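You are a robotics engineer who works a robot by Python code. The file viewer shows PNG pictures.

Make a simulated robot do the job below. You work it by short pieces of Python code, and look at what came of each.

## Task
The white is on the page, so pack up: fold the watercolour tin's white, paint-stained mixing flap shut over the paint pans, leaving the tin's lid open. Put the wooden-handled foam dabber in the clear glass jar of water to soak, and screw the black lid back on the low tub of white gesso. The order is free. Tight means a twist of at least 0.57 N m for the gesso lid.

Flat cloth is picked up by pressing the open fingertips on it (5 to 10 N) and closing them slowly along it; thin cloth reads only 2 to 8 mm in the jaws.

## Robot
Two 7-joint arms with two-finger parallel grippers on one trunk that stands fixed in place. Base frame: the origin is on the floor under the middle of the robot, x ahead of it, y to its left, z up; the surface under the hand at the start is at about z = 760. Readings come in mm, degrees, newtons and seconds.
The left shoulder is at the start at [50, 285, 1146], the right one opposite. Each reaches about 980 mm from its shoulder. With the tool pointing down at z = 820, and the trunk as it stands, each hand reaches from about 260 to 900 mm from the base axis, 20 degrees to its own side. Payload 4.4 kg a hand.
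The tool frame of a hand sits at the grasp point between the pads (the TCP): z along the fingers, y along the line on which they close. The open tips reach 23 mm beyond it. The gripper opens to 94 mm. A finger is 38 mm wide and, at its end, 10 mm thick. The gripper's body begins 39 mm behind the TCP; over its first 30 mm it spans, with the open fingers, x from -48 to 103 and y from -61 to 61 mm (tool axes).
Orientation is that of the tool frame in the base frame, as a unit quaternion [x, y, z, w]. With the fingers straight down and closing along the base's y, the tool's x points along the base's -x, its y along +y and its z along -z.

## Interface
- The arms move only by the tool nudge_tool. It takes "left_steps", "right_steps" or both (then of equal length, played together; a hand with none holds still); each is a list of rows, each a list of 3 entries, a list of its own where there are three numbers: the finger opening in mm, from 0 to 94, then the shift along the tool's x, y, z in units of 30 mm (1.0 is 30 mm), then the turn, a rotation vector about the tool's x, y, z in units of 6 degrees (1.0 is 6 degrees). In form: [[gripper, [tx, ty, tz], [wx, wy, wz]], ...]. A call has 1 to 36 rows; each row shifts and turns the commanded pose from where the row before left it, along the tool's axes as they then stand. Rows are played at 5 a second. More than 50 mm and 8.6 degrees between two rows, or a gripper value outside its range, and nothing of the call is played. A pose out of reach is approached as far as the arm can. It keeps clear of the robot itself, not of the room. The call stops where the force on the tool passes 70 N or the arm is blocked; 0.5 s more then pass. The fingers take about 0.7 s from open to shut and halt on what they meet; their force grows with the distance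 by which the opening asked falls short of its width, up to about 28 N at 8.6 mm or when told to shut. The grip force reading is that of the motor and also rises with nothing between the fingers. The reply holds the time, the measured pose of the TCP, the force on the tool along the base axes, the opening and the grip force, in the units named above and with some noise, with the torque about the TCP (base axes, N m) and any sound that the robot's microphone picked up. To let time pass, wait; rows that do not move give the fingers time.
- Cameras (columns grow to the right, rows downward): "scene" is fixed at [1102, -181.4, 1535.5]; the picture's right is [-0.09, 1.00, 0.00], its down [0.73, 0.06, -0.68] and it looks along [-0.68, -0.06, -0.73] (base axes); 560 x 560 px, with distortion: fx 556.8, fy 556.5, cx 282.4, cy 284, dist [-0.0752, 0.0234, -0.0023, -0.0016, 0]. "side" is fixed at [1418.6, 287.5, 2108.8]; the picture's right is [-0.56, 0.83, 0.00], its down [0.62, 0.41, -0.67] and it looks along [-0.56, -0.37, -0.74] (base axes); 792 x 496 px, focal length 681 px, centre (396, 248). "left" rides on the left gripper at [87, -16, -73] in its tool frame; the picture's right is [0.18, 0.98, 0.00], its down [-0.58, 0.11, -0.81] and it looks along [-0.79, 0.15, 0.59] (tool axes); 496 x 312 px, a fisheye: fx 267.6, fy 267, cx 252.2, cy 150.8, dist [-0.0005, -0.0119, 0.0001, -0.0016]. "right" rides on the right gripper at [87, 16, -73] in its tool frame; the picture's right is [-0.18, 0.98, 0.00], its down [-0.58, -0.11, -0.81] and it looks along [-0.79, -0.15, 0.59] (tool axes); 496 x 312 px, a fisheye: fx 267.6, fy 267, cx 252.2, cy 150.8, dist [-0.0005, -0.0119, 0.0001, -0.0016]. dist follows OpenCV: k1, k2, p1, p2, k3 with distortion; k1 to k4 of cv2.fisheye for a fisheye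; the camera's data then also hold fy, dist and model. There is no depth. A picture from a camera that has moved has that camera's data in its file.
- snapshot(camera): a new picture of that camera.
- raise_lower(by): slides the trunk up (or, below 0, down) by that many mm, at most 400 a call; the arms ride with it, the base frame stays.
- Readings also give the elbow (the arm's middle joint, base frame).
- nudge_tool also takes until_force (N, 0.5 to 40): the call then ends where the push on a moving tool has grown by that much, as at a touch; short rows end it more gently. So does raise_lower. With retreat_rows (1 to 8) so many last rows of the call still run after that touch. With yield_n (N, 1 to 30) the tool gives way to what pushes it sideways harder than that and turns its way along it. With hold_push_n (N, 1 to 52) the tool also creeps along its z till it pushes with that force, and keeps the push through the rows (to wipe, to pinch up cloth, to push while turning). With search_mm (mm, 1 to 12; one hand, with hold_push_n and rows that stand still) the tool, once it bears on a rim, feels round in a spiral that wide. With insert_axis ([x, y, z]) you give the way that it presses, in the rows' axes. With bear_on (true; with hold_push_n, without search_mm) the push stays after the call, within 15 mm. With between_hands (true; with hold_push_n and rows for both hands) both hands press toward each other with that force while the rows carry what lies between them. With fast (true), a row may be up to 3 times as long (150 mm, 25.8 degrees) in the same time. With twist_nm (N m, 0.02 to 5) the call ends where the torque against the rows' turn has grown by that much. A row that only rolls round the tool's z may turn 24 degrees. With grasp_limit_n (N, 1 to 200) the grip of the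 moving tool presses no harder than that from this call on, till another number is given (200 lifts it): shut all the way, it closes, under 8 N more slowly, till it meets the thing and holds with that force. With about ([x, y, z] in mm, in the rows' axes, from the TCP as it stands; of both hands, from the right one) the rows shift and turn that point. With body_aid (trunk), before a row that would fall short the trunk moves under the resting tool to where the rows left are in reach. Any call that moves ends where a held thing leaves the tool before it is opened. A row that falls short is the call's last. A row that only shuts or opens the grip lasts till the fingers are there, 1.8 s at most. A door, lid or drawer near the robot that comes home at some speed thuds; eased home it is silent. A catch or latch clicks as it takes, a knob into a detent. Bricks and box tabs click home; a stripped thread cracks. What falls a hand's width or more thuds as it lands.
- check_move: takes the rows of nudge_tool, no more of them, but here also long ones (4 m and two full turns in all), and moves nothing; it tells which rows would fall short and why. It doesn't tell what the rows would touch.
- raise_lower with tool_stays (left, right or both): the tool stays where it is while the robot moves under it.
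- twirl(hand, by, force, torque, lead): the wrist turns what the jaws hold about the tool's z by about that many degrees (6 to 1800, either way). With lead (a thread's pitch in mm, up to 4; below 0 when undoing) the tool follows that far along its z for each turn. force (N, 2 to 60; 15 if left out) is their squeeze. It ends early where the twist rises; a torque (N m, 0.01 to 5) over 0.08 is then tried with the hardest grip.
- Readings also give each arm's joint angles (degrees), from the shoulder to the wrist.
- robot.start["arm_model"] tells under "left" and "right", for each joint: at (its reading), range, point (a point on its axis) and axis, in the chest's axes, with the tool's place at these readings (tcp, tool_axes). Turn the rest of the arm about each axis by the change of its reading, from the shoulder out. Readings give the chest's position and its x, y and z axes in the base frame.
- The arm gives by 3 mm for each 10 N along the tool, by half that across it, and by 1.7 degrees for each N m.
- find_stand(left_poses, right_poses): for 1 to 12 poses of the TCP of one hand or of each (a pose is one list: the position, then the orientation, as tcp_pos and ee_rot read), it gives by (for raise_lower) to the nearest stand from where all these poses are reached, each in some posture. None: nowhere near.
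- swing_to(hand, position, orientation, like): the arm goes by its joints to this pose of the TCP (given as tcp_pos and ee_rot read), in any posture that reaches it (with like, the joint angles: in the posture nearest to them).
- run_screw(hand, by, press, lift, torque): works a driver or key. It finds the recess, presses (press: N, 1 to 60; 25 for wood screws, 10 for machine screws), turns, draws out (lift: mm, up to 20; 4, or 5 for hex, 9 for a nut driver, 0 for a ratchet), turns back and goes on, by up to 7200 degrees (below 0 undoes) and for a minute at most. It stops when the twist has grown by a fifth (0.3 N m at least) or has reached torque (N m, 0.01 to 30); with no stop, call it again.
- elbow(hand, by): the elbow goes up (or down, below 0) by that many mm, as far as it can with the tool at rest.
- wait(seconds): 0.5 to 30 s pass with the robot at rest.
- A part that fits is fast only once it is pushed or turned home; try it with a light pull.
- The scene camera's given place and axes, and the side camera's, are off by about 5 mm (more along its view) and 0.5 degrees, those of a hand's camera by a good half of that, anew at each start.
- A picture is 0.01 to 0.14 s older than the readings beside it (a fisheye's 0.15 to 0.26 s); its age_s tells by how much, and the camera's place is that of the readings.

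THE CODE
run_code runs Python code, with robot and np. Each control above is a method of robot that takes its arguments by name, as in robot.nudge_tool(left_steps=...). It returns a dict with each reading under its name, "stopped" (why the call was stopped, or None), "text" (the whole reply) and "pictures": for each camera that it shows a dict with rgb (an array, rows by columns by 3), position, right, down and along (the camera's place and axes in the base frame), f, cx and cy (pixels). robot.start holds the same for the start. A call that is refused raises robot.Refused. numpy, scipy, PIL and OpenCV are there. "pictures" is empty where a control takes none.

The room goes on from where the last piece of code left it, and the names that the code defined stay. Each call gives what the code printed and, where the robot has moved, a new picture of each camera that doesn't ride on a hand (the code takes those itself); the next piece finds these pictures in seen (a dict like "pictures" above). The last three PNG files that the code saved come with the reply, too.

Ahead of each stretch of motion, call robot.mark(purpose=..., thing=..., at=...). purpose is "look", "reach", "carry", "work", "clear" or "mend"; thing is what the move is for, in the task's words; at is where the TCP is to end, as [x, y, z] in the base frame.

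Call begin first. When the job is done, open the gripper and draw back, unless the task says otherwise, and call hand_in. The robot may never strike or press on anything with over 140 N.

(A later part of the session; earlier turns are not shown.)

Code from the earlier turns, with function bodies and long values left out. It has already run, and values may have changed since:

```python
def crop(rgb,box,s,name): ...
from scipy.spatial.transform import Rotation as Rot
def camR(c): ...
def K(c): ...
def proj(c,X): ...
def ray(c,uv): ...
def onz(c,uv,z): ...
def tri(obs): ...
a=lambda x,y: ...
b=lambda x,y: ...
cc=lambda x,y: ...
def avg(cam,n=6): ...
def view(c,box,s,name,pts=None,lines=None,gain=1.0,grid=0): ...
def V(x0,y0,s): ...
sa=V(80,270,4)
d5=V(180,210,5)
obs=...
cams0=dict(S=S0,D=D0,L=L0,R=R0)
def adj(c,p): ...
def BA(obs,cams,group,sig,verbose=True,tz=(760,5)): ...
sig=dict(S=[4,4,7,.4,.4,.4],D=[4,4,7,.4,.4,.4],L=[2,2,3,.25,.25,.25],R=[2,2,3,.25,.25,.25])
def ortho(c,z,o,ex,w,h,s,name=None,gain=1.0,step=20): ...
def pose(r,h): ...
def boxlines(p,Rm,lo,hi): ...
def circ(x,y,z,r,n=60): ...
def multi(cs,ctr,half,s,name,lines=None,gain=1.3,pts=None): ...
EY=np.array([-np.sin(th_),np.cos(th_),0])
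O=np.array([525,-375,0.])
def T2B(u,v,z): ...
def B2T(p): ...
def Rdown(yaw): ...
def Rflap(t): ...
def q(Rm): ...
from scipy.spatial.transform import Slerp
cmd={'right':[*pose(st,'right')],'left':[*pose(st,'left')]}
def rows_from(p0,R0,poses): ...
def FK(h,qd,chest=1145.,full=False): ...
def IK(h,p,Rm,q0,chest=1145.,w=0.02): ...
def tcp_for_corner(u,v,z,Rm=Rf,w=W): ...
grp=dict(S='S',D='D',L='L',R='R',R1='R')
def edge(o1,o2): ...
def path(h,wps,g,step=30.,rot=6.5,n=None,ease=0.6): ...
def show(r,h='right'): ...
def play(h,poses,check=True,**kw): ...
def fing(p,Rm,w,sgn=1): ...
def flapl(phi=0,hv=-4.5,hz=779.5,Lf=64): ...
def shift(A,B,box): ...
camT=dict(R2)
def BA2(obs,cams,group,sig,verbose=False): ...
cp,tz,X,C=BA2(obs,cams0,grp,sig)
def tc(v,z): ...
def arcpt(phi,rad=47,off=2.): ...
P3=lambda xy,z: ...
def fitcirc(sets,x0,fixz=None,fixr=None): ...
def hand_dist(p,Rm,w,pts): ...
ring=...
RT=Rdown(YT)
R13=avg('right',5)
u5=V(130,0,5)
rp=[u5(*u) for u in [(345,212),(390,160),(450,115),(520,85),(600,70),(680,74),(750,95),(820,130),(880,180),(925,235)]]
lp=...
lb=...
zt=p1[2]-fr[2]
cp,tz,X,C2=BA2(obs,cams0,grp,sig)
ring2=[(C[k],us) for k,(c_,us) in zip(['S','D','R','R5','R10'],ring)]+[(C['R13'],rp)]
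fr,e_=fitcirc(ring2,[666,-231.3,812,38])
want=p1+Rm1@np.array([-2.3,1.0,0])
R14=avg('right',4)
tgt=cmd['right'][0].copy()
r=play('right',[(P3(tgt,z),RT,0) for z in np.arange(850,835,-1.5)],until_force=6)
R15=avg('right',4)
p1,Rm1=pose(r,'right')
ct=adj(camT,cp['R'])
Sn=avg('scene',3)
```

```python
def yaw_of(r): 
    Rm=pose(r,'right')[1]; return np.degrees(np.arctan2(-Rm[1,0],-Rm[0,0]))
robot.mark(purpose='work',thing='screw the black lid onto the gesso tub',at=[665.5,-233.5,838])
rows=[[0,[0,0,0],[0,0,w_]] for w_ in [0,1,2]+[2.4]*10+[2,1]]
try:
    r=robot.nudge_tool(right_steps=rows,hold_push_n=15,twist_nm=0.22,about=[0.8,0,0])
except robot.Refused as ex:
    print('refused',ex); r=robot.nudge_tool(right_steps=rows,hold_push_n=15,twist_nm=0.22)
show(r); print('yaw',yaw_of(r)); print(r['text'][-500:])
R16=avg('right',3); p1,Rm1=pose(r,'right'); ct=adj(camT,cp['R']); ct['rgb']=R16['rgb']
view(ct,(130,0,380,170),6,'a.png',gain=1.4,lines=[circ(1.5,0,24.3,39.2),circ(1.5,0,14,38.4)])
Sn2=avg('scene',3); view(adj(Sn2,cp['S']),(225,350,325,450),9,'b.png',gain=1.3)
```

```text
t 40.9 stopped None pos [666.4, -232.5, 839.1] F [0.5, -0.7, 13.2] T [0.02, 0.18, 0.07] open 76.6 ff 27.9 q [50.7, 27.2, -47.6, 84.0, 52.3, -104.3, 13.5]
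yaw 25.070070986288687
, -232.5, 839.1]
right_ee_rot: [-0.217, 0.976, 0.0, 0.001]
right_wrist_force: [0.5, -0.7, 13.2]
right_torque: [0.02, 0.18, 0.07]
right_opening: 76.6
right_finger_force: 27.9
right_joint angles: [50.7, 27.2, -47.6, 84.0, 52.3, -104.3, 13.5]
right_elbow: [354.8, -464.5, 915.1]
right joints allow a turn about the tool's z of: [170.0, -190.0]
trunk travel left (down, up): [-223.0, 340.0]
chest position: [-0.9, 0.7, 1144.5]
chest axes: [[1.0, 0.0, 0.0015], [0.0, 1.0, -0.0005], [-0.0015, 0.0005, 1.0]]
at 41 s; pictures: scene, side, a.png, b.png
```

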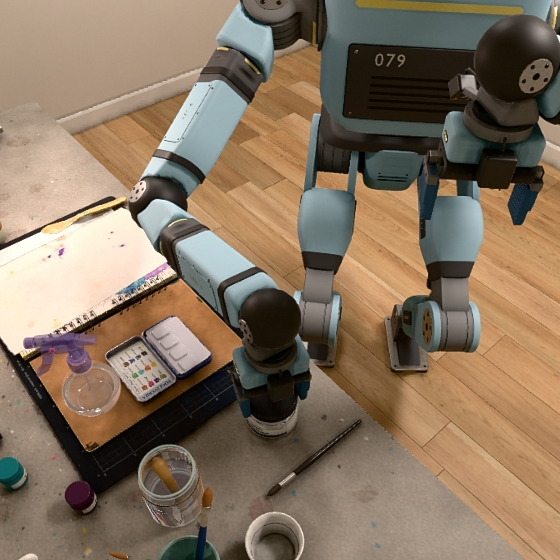

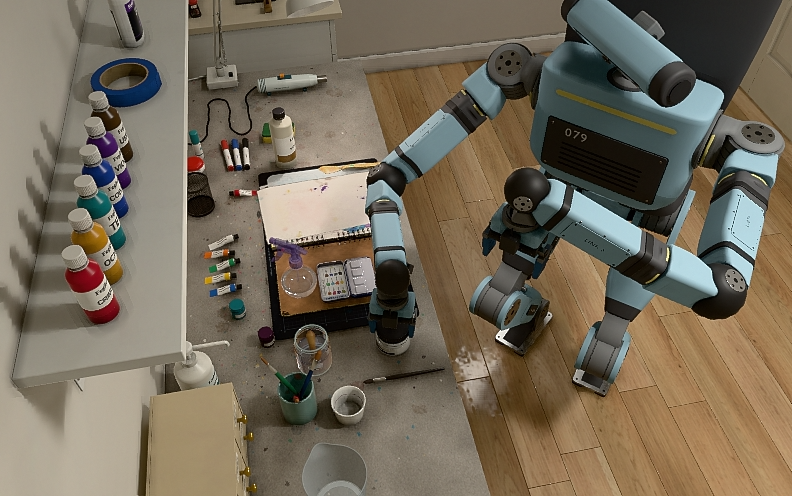

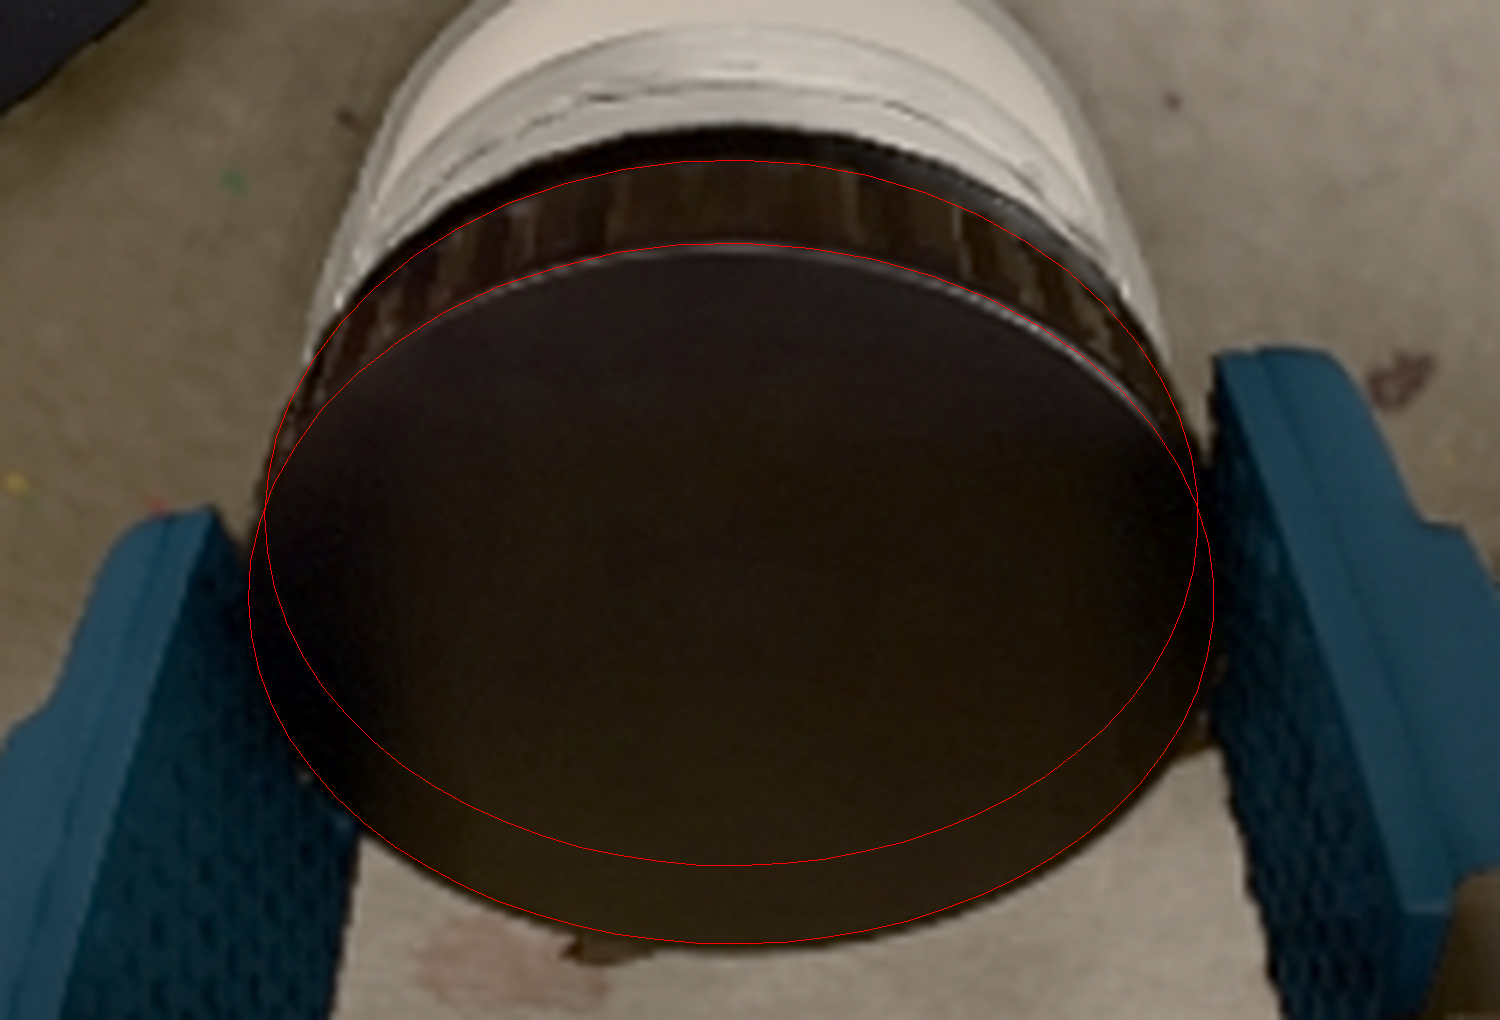

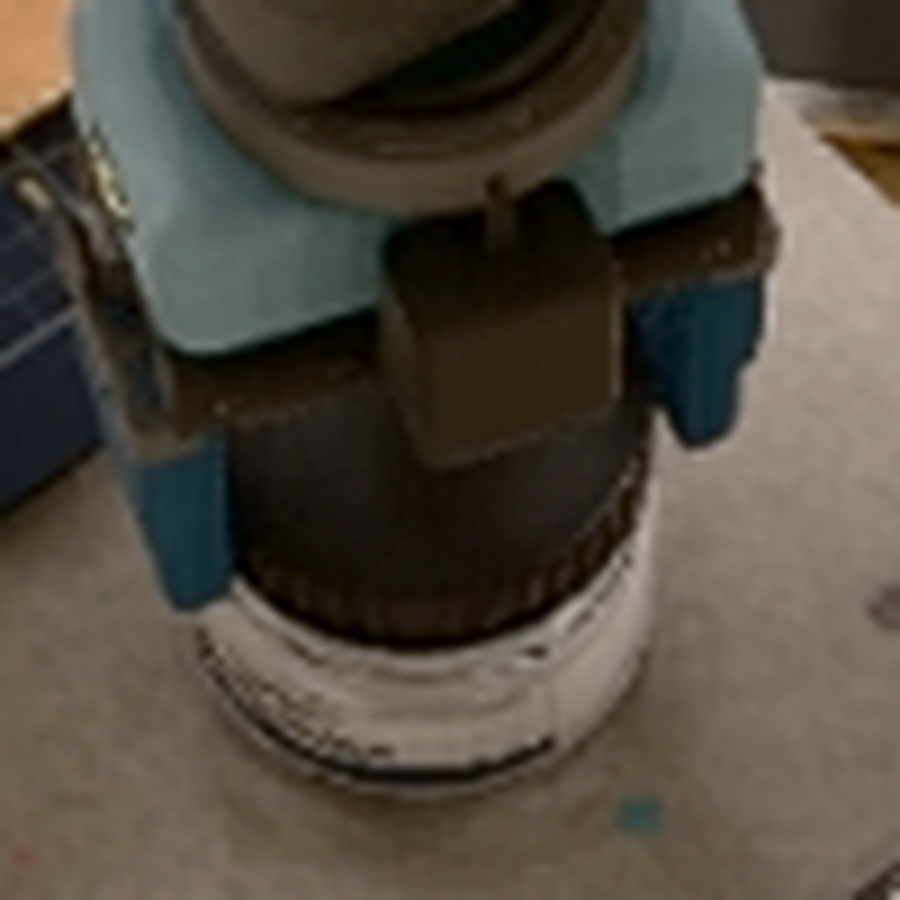

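```python
rows=[[0,[0,0,0],[0,0,w_]] for w_ in [1]+[2]*11+[1.5,0.7]]
r=robot.nudge_tool(right_steps=rows,hold_push_n=18,twist_nm=0.2,about=[0.8,0,0])
show(r); print('yaw',yaw_of(r)); print(r['text'][-450:])
R17=avg('right',3); p1,Rm1=pose(r,'right'); ct=adj(camT,cp['R']); ct['rgb']=R17['rgb']
view(ct,(130,0,380,170),6,'a.png',gain=1.4,lines=[circ(1.5,0,24.3,39.2),circ(1.5,0,14,38.4)])
Sn2=avg('scene',3); view(adj(Sn2,cp['S']),(225,350,325,450),9,'b.png',gain=1.3)
```

```text
t 44.5 stopped None pos [664.4, -232.6, 838.7] F [-1.6, 0.5, 17.8] T [0.02, 0.01, 0.18] open 76.6 ff 28.1 q [39.0, 11.2, -20.9, 84.2, 24.4, -116.9, 147.5]
yaw -125.89645007968767
02, 0.0]
right_wrist_force: [-1.6, 0.5, 17.8]
right_torque: [0.02, 0.01, 0.18]
right_opening: 76.6
right_finger_force: 28.1
right_joint angles: [39.0, 11.2, -20.9, 84.2, 24.4, -116.9, 147.5]
right_elbow: [324.1, -362.7, 835.5]
right joints allow a turn about the tool's z of: [20.0, -340.0]
trunk travel left (down, up): [-223.0, 340.0]
chest position: [-1.7, 1.6, 1144.1]
chest axes: [[1.0, 0.0, 0.0023], [0.0, 1.0, -0.0007], [-0.0023, 0.0007, 1.0]]
at 44 s; pictures: scene, side, a.png, b.png
```

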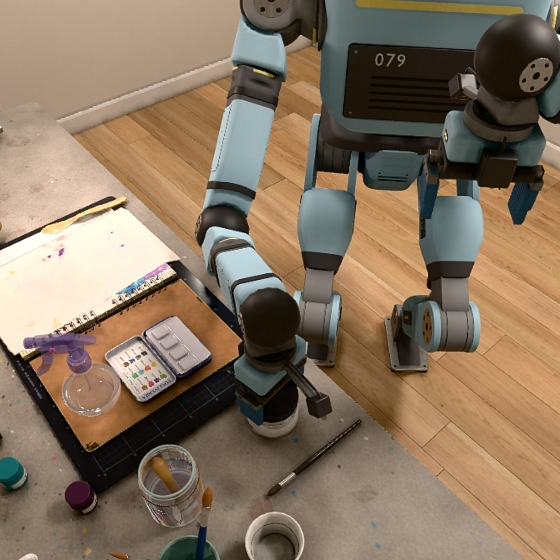

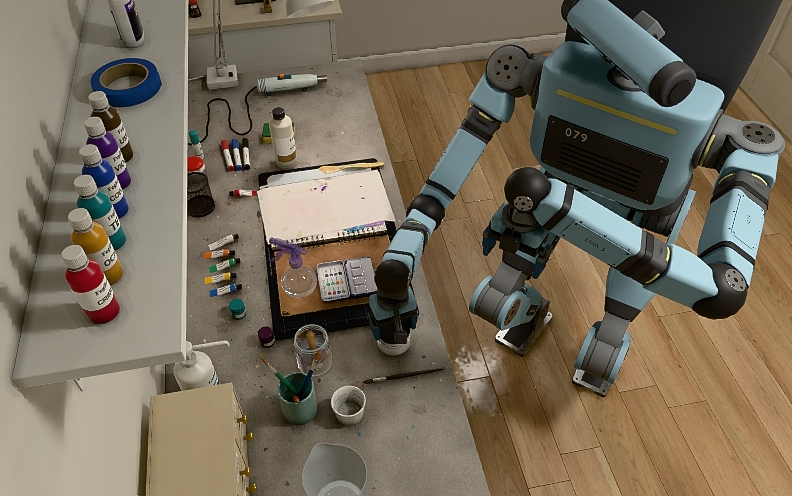

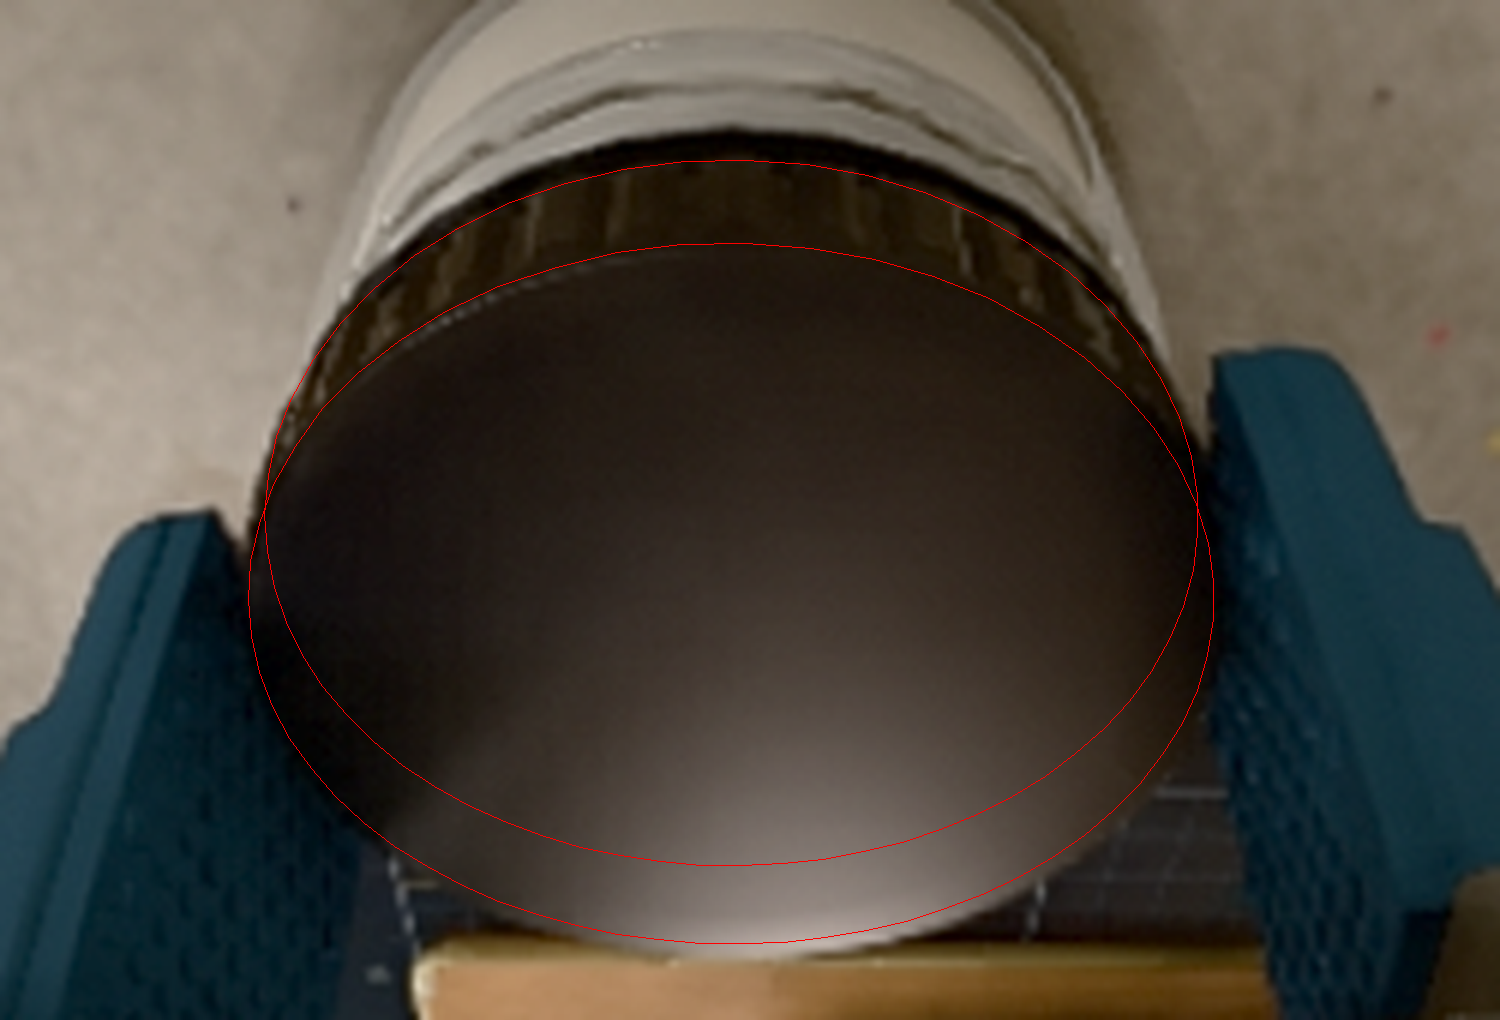

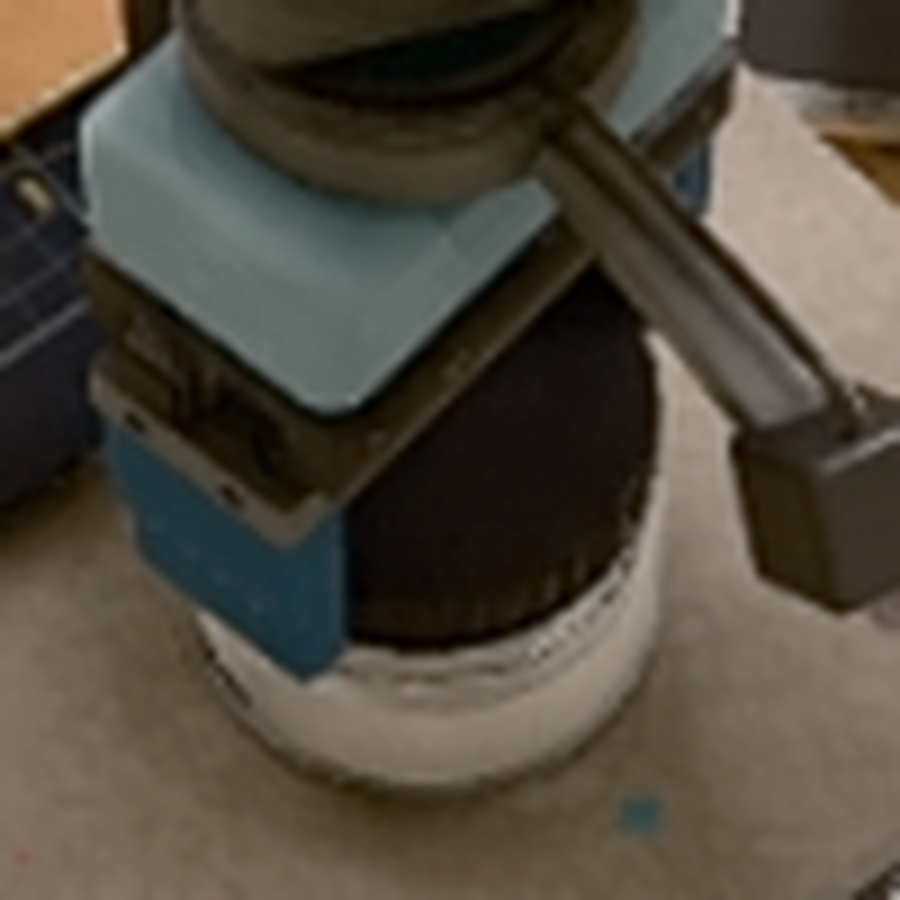

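```python
rr=r; ql=np.array(r['left_joint angles']); print(ql,r['left_tcp_pos'],r['left_ee_rot'])
# how far the tub turned: label end before/after
k9=V(225,350,9); Sa=adj(Sn2,cp['S'])
def az_on_tub(c,u,ctr,rad=39.3):
    d=ray(c,u); o_=c['position']; a_=d[:2]@d[:2]; b_=(o_[:2]-ctr)@d[:2]; c_=(o_[:2]-ctr)@(o_[:2]-ctr)-rad**2
    t=(-b_-np.sqrt(max(0,b_*b_-a_*c_)))/a_; P_=o_+t*d; return np.degrees(np.arctan2(*(P_[:2]-ctr)[::-1])),P_[2]
print('label end before',az_on_tub(Sa,k9(555,741),np.array([665.5,-233])),'after',az_on_tub(Sa,k9(247,704),np.array([665.3,-232.3])))
def Rside(h,up,al=0):
    z=np.array([np.cos(np.radians(h))*np.cos(np.radians(al)),np.sin(np.radians(h))*np.cos(np.radians(al)),-np.sin(np.radians(al))])
    y=np.array([np.sin(np.radians(h)),-np.cos(np.radians(h)),0])*(1 if up else -1); return np.c_[np.cross(y,z),y,z]
ctr=np.array([665.,-232.3])
for up,zt in ((False,885),(True,825)):
  for h in (-44,-30):
    Rs=Rside(h,up); pg=P3(ctr,zt)-12*Rs[:,2]; pp=pg-85*Rs[:,2]
    qq=ql.copy(); p0,R0_=FK('left',qq); sl=Slerp([0,1],Rot.from_matrix([R0_,Rs]))
    for s in np.linspace(0,1,9)[1:]: qq,e=IK('left',p0+(pp-p0)*s,sl(s).as_matrix(),qq)
    q2,e2=IK('left',pg,Rs,qq); print(up,h,'turn',round(np.degrees(Rot.from_matrix(R0_.T@Rs).magnitude())),qq,round(e,1),q2,round(e2,1),FK('left',q2,1145,True)[2][3])
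```

```text
[  88.2    9.5  -64.1   84.3   85.4 -115.3   73.5] [588.0, -4.2, 1148.3] [-0.001, 1.0, 0.0, 0.001]
label end before (np.float64(40.4788694435062), np.float64(768.1344584661393)) after (np.float64(-45.36390055036968), np.float64(767.9925601013268))
False -44 turn 98 [ 50.    9.2 -79.6  90.7 -35.3 -32.9  85.2] 0.0 [ 52.7  -1.1 -76.9  73.2 -38.5 -25.7  88.9] 0.0 [386.5 258.5 894.4]
False -30 turn 94 [ 64.7   3.2 -99.4  89.7 -31.1 -61.4 101.3] 0.0 [ 66.4  -4.2 -97.7  72.5 -30.9 -51.5 105.5] 0.0 [431.6 235.9 975.7]
True -44 turn 149 [ 11.8 -15.4 -31.8  84.7  34.4 -16.9 140.1] 0.0 [ 24.1 -19.6 -33.4  66.6  38.1  -9.5 140.5] 0.0 [225.3 134.6 794.1]
True -30 turn 159 [  5.9 -23.  -30.3  84.2  -9.  -10.7 172. ] 7.2 [ 20.8 -23.  -30.3  67.2  -0.4  -5.9 172. ] 21.0 [201.9 112.7 793.4]
at 44 s; pictures: none, as the robot has not moved
```

```python
pr_,Rr1=pose(rr,'right'); pl_,Rl1=pose(rr,'left')
cmd['right']=[pr_-np.array([0,0,5.]),Rdown(yaw_of(rr))]; cmd['left']=[pl_,Rl1]
HD=-42; Rs=Rside(HD,False); dirL=Rs[:,2]
YH=yaw_of(rr)+86; ZH=944.
N=18
psR=path('right',[(P3(pr_,862),cmd['right'][1]),(P3(pr_,915),Rdown(yaw_of(rr)+38)),(P3(pr_,ZH),Rdown(YH))],0,n=N,step=9,rot=5.5,ease=0.4)
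zL=ZH-78.5+20
sl=Slerp([0,1],Rot.from_matrix([Rl1,Rs]))
pre=P3(ctr,zL)-85*dirL
psL=path('left',[([520,-25,1040],sl(0.38).as_matrix()),([515,-85,935],sl(0.76).as_matrix()),(pre-45*dirL+[0,0,6],sl(0.96).as_matrix()),(pre,Rs)],94,n=N,step=30,rot=6.5,ease=0.35)
def hand_cloud(p,Rm,w,h):
    cy=(-36,5) if h=='left' else (-5,36)
    boxes=[([-19,w/2,-39],[19,w/2+14,23]),([-19,-w/2-14,-39],[19,-w/2,23]),([-30,-50,-100],[30,50,-39]),([-49,-17,-85],[-29,17,-45]),([75,cy[0],-100],[115,cy[1],-58]),([30,-15,-115],[80,15,-85]),([-45,-45,-207],[45,45,-100])]
    out=[]
    for lo,hi in boxes:
        g=np.stack(np.meshgrid(*[np.linspace(lo[i],hi[i],6) for i in range(3)]),-1).reshape(-1,3); out.append(g)
    return p+np.concatenate(out)@Rm.T
from scipy.spatial import cKDTree
for (a_,Ra,_),(b_,Rb,_) in zip(psL,psR):
    A=hand_cloud(a_,Ra,94,'left'); B=np.concatenate([hand_cloud(b_,Rb,77,'right')]+[circ(b_[0],b_[1],b_[2]-k,40) for k in (15,35,55,78)])
    At=(A-O)@EY; over=A[At<135]
    print(a_,b_[2].round(),'gap',round(cKDTree(B).query(A)[0].min()),'min z over table',round(over[:,2].min()) if len(over) else None)
rowsL=rows_from(*cmd['left'],psL); rowsR=rows_from(*cmd['right'],psR)
print('max step',max(np.linalg.norm(x[1]) for x in rowsL+rowsR)*30,max(np.linalg.norm(x[2]) for x in rowsL+rowsR)*6)
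ext=[(P3(ctr,zL)-12*dirL,Rs,94),(P3(ctr,zL)-12*dirL,Rs,0)]; extR=[psR[-1],(psR[-1][0],Rdown(YH-60),0)]
print(robot.check_move(left_steps=rows_from(*cmd['left'],psL+ext),right_steps=rows_from(*cmd['right'],psR+extR))['text'])
```

```text
[ 577.1   -4.7 1136.2] 840.0 gap 137 min z over table None
[ 565.1   -6.  1122.4] 848.0 gap 133 min z over table None
[ 552.6   -8.3 1107.2] 856.0 gap 132 min z over table None
[ 540.6  -11.6 1090.6] 865.0 gap 134 min z over table None
[ 530.3  -15.8 1073.1] 874.0 gap 135 min z over table None
[ 522.9  -20.8 1054.8] 884.0 gap 135 min z over table None
[ 519.7  -26.2 1035.9] 894.0 gap 133 min z over table None
[ 518.1  -33.5 1016.3] 904.0 gap 129 min z over table None
[516.9 -42.9 996.2] 912.0 gap 125 min z over table None
[515.9 -54.1 976.5] 918.0 gap 125 min z over table None
[515.3 -66.8 957.7] 923.0 gap 111 min z over table None
[515.  -80.3 940.4] 928.0 gap 101 min z over table None
[518.9 -95.3 924.4] 933.0 gap 94 min z over table None
[ 534.8 -113.7  908.9] 937.0 gap 89 min z over table None
[ 554.7 -132.3  896.9] 940.0 gap 88 min z over table 873
[ 571.8 -148.7  890.5] 942.0 gap 70 min z over table 869
[ 587.3 -163.   887. ] 943.0 gap 53 min z over table 867
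[ 601.8 -175.4  885.5] 944.0 gap 37 min z over table 856
max step 29.76828716266165 6.872126962353311
every row is in reach
at 44 s; pictures: scene, side
```

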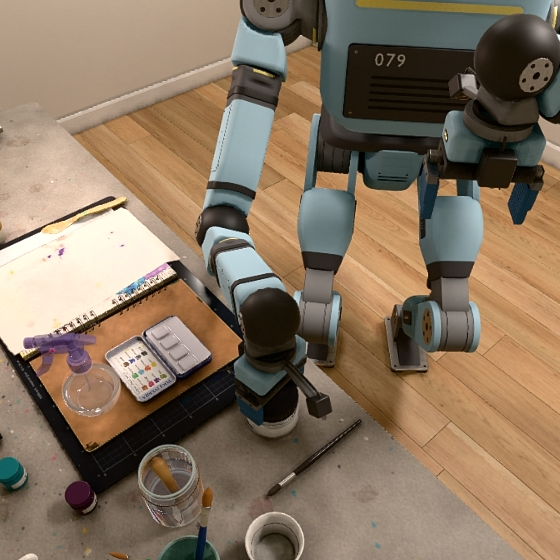

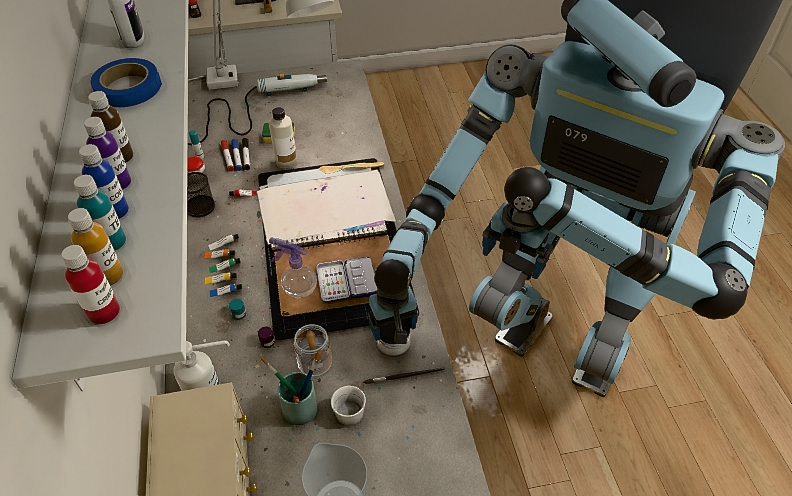

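```python
robot.mark(purpose='carry',thing='the gesso tub, raised so the left hand can hold it',at=P3(pr_,ZH).tolist())
Rn=cmd['right'][1]
r=play('right',[(P3(pr_,z),Rn,0) for z in (836,840,844,847,849)]+[(P3(pr_,849),Rn,0)]*2)
R18=avg('right',3); p1,Rm1=pose(r,'right'); ct=adj(camT,cp['R']); ct['rgb']=R18['rgb']
view(ct,(130,0,380,170),6,'a.png',gain=1.4,lines=[circ(1.5,0,24.3,39.2),circ(1.5,0,14,38.4)])
Sn3=avg('scene',3); view(adj(Sn3,cp['S']),(225,350,325,450),9,'b.png',gain=1.3)
```

```text
t 45.9 stopped None pos [665.8, -233.6, 846.1] F [-0.5, -0.1, -1.4] T [0.0, 0.0, -0.02] open 76.6 ff 28.0 q [41.6, 16.0, -27.3, 84.6, 32.8, -115.4, 153.5]
err [ 1.4 -1.  -2.9] [-0.   0.3 -0.4]
at 46 s; pictures: scene, side, a.png, b.png
```

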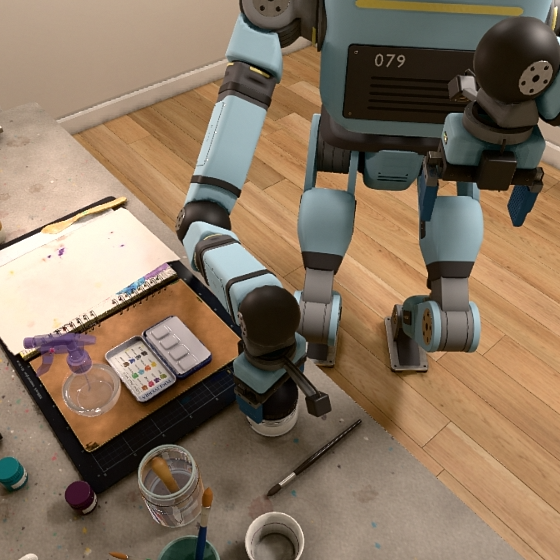

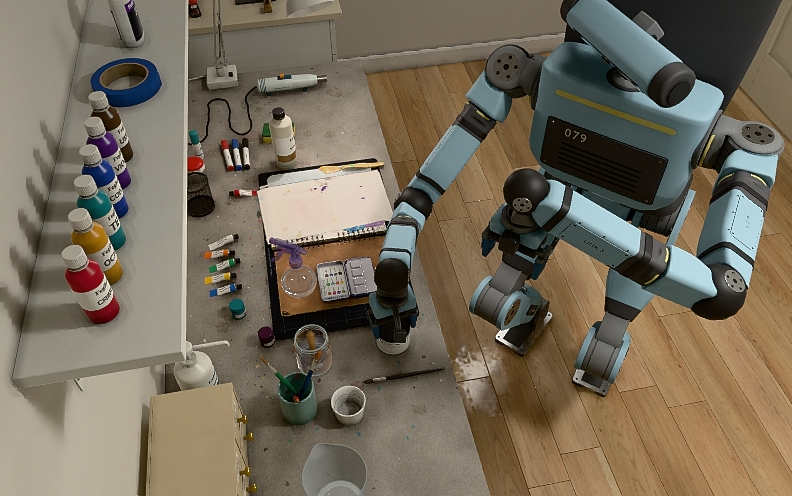

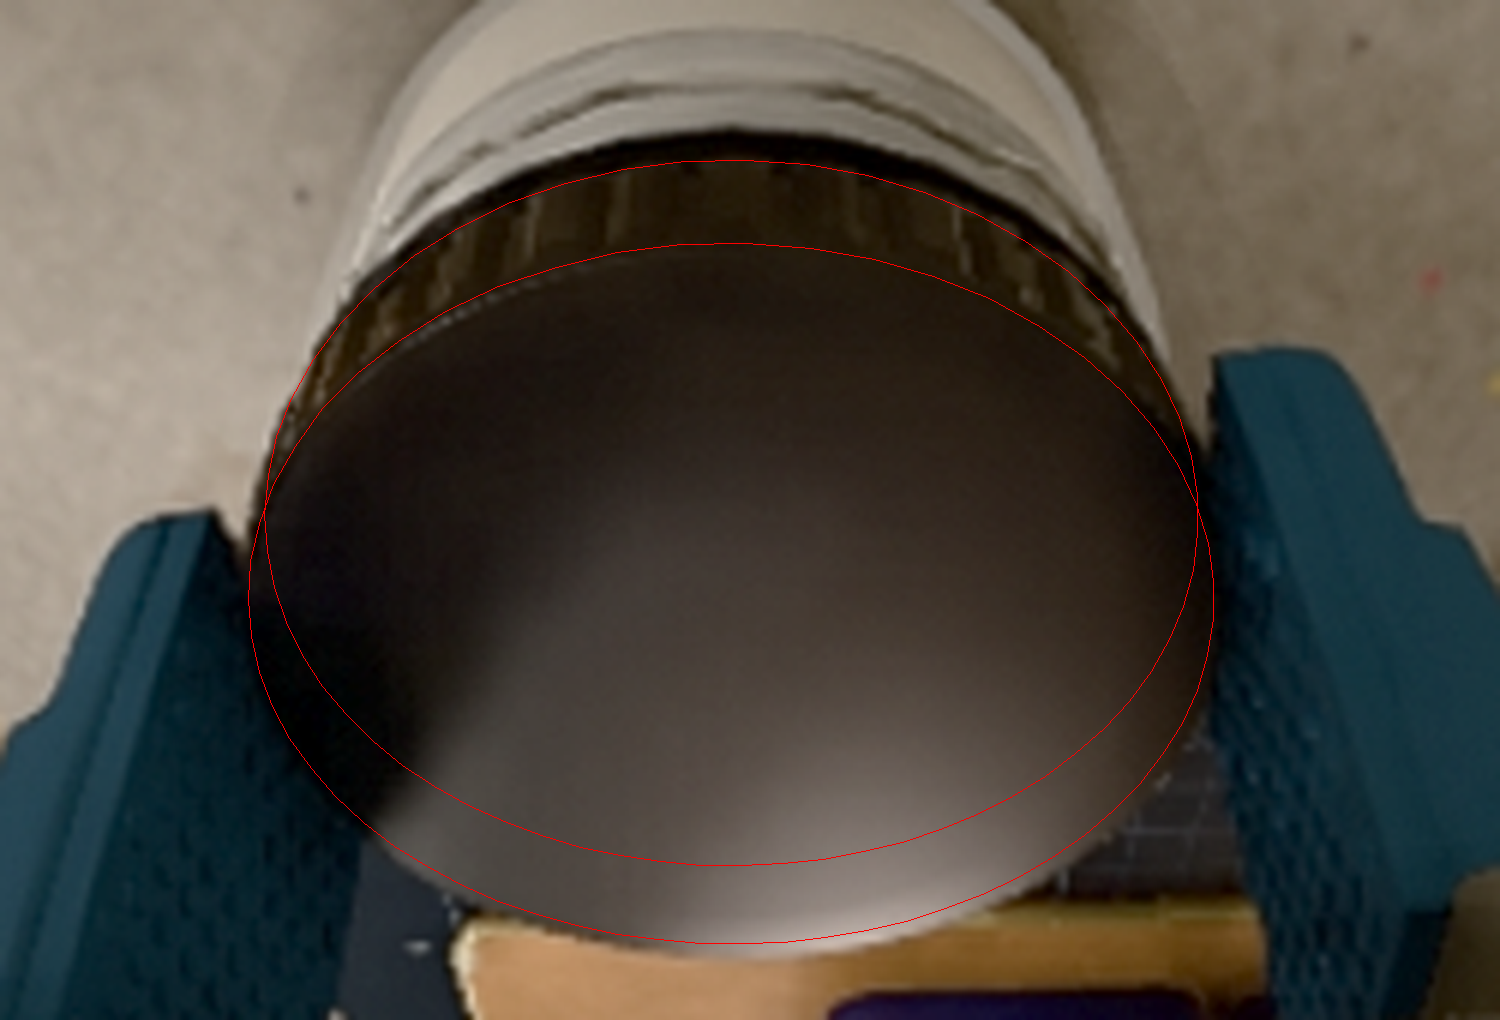

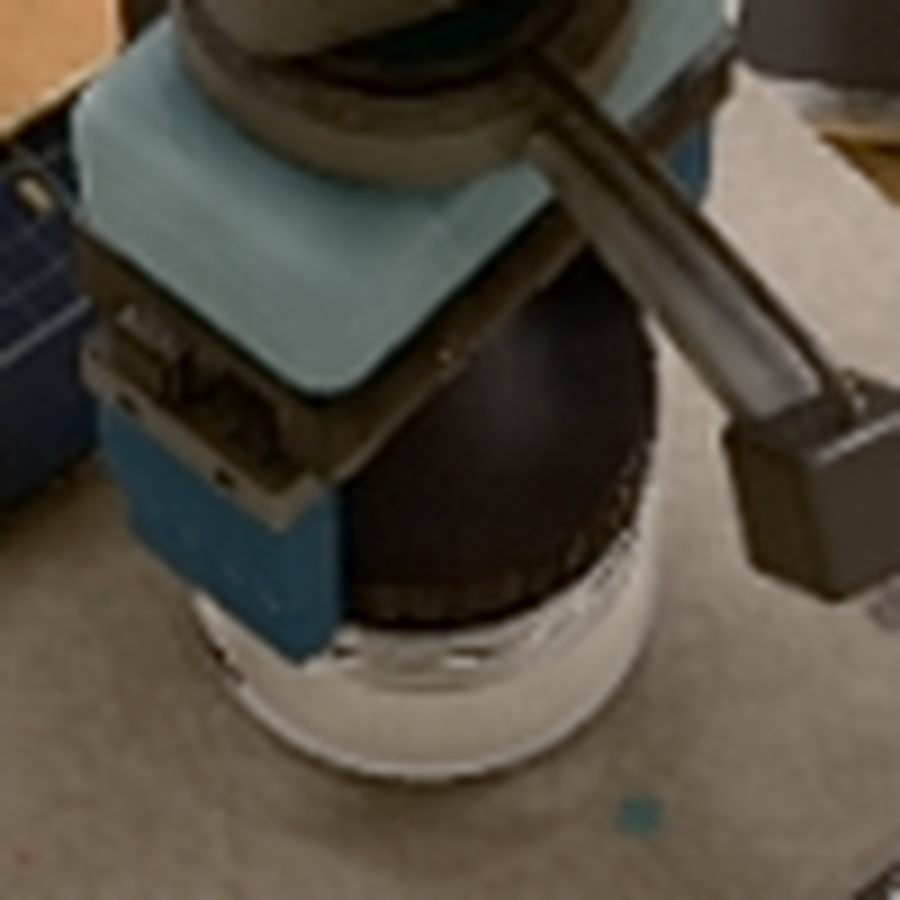

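```python
pr_=np.array([665.4,-233.2,846.5]); ctr=pr_[:2].copy()
cmd['right']=[pr_.copy(),Rdown(yaw_of(r))]; cmd['left']=list(pose(r,'left'))
psR=path('right',[(P3(pr_,915),Rdown(yaw_of(r)+45)),(P3(pr_,ZH),Rdown(YH))],0,n=N,step=9,rot=5.5,ease=0.45)
pre=P3(ctr,zL)-85*dirL; sl=Slerp([0,1],Rot.from_matrix([cmd['left'][1],Rs]))
psL=path('left',[([520,-25,1040],sl(0.38).as_matrix()),([515,-85,935],sl(0.76).as_matrix()),(pre-45*dirL+[0,0,6],sl(0.96).as_matrix()),(pre,Rs)],94,n=N,step=30,rot=6.5,ease=0.45)
def play2(psL,psR,**kw):
    rl=rows_from(*cmd['left'],psL); rr_=rows_from(*cmd['right'],psR)
    t=robot.check_move(left_steps=rl,right_steps=rr_)['text']
    if 'short' in t: print(t); raise RuntimeError('short')
    r=robot.nudge_tool(left_steps=rl,right_steps=rr_,**kw)
    for h,ps in (('left',psL),('right',psR)):
        show(r,h); cmd[h]=[np.array(ps[-1][0],float),ps[-1][1]] if not r['stopped'] else list(pose(r,h))
        p,Rm=pose(r,h); print(h,'err',p-cmd[h][0],np.round(np.degrees(Rot.from_matrix(Rm@cmd[h][1].T).as_rotvec()),2),'elbow',r[h+'_elbow'])
    return r
robot.mark(purpose='reach',thing='the gesso tub, to hold it with the left hand',at=(P3(ctr,zL)-12*dirL).tolist())
r=play2(psL,psR)
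p1,Rm1=pose(r,'right'); tubc=p1+Rm1@np.array([0.8,0,58.5]); pl_,Rl1=pose(r,'left'); print('tub in left tool',Rl1.T@(tubc-pl_))
L1=avg('left',3); La=adj(L1,cp['L'])
view(La,(0,0,496,312),3,'a.png',gain=1.3,lines=[circ(tubc[0],tubc[1],tubc[2]+k,39) for k in (-19,20)])
Sn3=avg('scene',3); view(adj(Sn3,cp['S']),(190,230,400,450),5,'b.png',gain=1.3)
```

```text
t 50.0 stopped None pos [601.5, -177.1, 886.0] F [-0.4, -1.1, 0.7] T [-0.01, 0.01, 0.0] open 93.8 ff 0.1 q [60.2, 7.9, -91.2, 88.7, -35.9, -40.8, 98.3]
left err [-0.7 -0.8  0.5] [ 0.2 -0.1 -0. ] elbow [411.1, 322.7, 935.0]
t 50.0 stopped None pos [666.8, -233.1, 942.6] F [-0.6, -0.1, -1.4] T [0.06, 0.03, -0.03] open 76.6 ff 28.3 q [67.1, 33.6, -60.8, 87.7, 69.7, -104.2, 86.5]
right err [ 1.4  0.1 -1.4] [0. 0. 0.] elbow [385.2, -504.2, 1012.9]
tub in left tool [ 1.8  2.1 85.2]
at 50 s; pictures: scene, side, a.png, b.png
```

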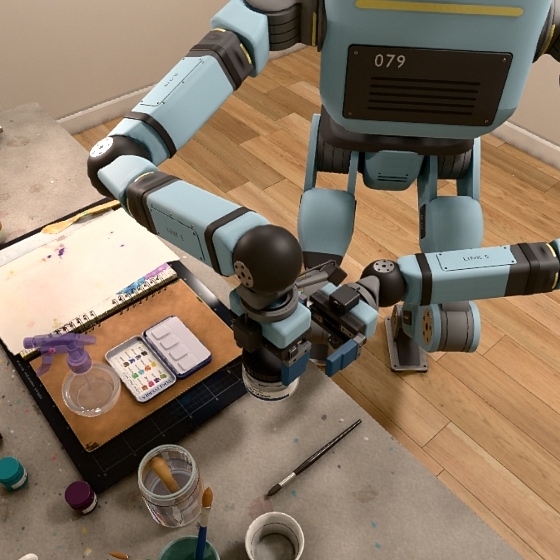

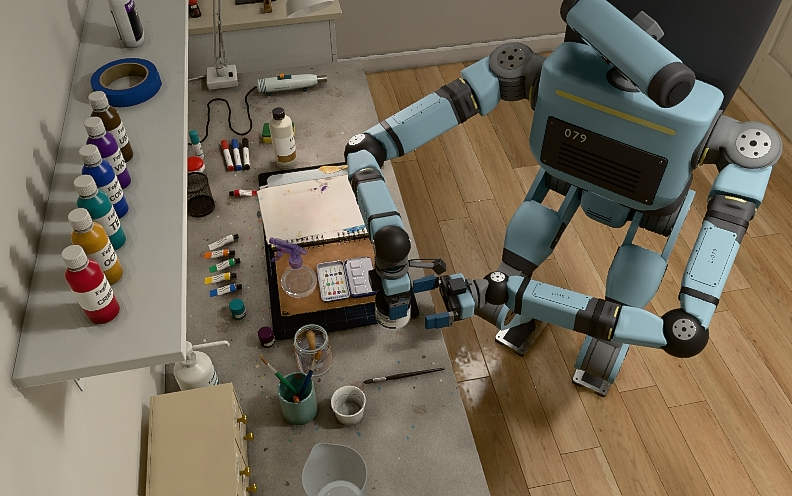

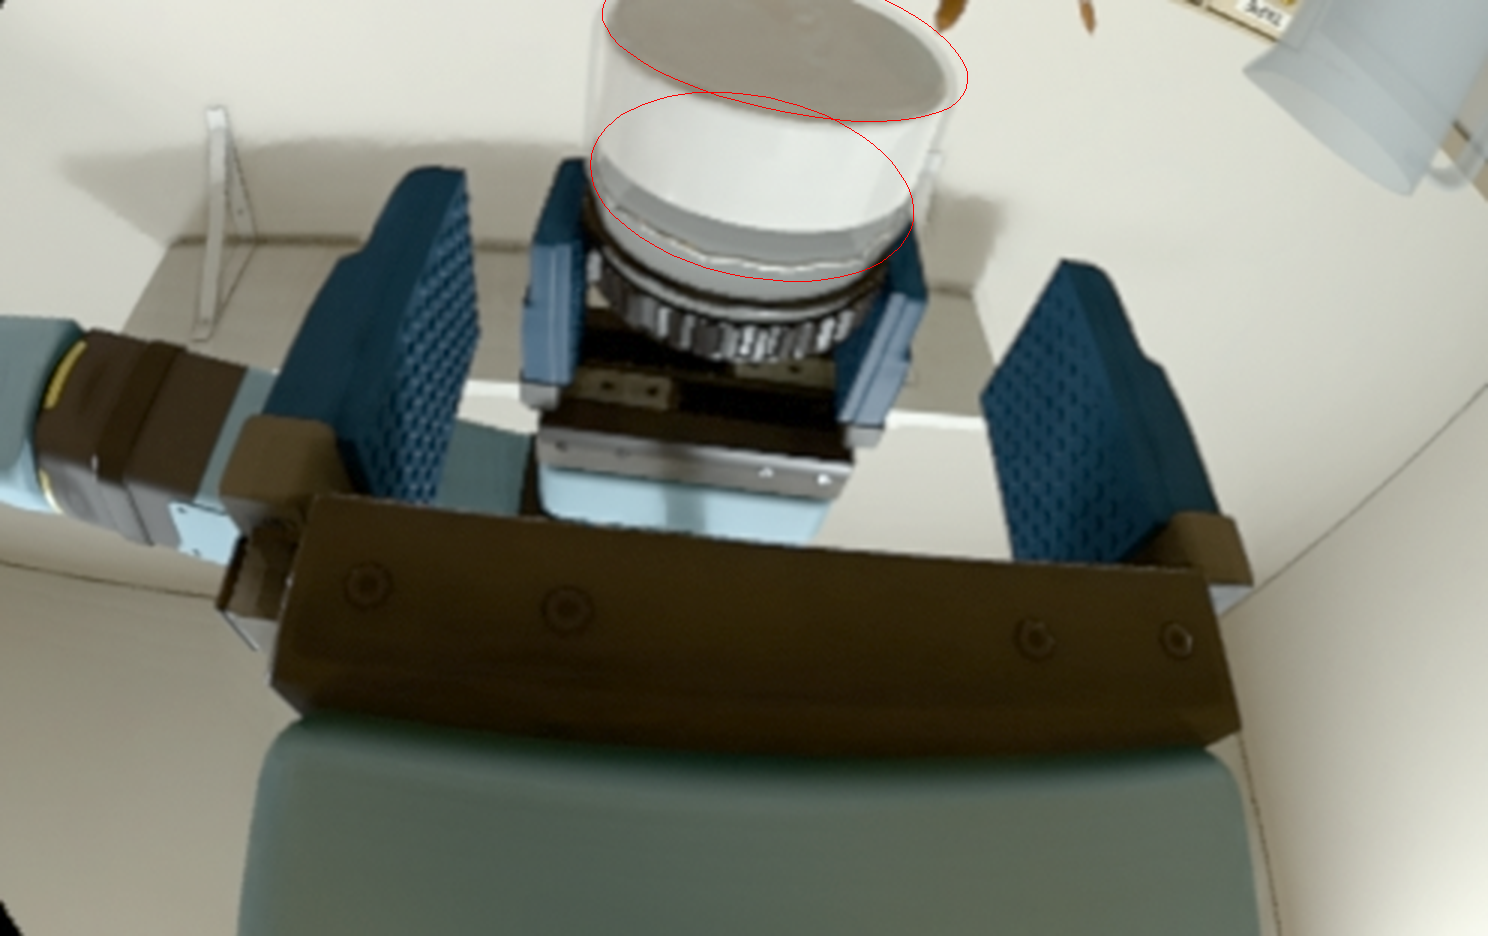

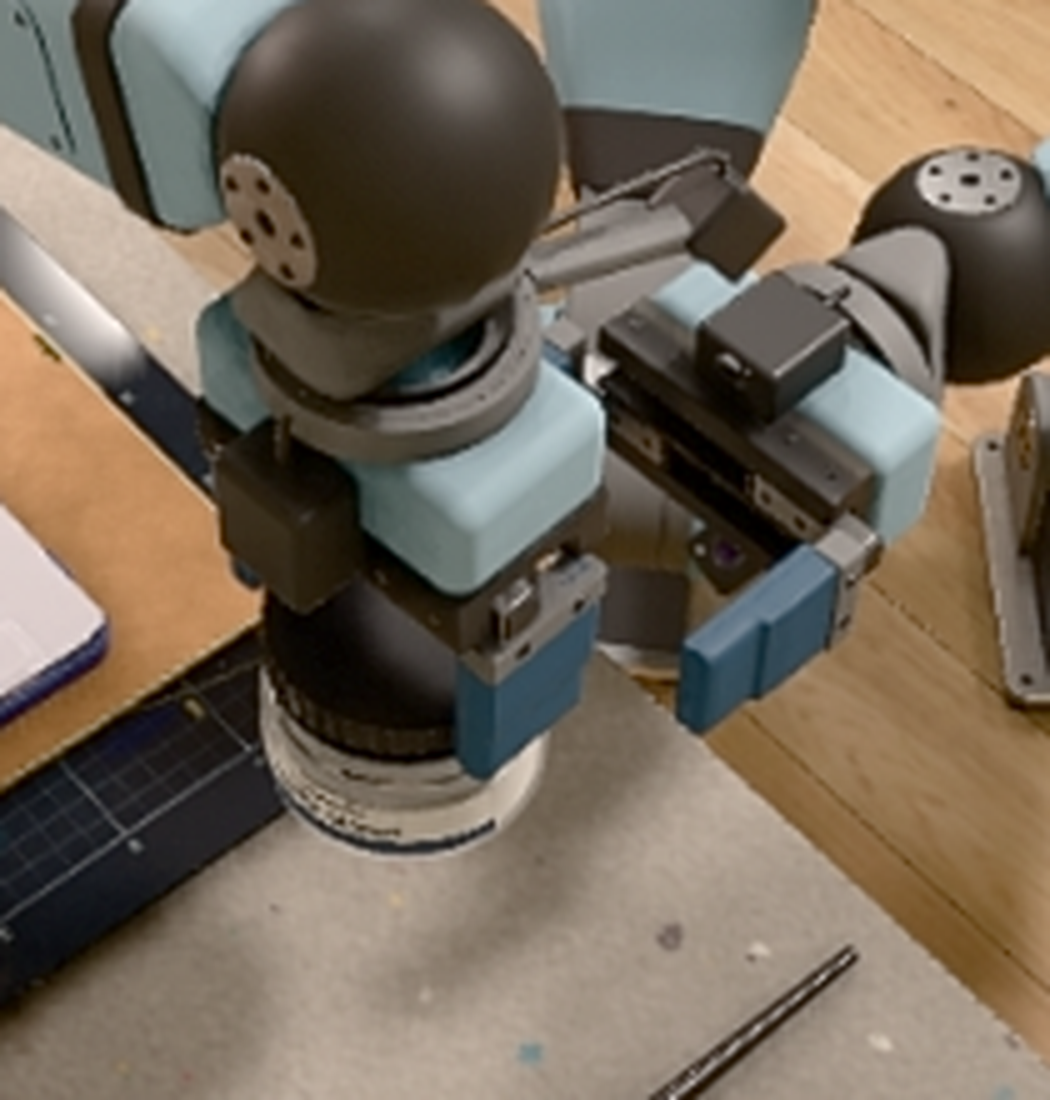

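```python
tg=cmd['left'][0]+Rs@np.array([0.8,0.6,73])
r=play('left',path('left',[(tg,Rs)],94,n=6)); show(r,'right')
p1,Rm1=pose(r,'right'); tubc=p1+Rm1@np.array([0.8,0,58.5]); pl_,Rl1=pose(r,'left'); print('tub in left tool',Rl1.T@(tubc-pl_))
L2=avg('left',3); La=adj(L2,cp['L'])
view(La,(100,0,400,200),5,'a.png',gain=1.3,lines=[circ(tubc[0],tubc[1],tubc[2]+k,39) for k in (-19,20)]+[fing(pl_,Rl1,96),fing(pl_,Rl1,96,-1)])
Sn3=avg('scene',3); view(adj(Sn3,cp['S']),(210,290,360,430),7,'b.png',gain=1.3)
```

```text
t 51.7 stopped None pos [657.3, -225.4, 884.0] F [0.0, 0.1, -0.5] T [0.01, 0.0, -0.01] open 93.8 ff 0.1 q [61.5, -0.6, -89.3, 73.1, -38.2, -33.9, 102.6]
err [ 0.4 -0.7 -0.7] [ 0.1 -0.  -0. ]
t 51.7 stopped None pos [666.8, -233.0, 942.6] F [-1.1, 0.5, -0.7] T [0.01, -0.03, 0.0] open 76.6 ff 27.6 q [67.1, 33.6, -60.8, 87.7, 69.7, -104.2, 86.6]
tub in left tool [-0.1  0.7 11.5]
at 52 s; pictures: scene, side, a.png, b.png
```

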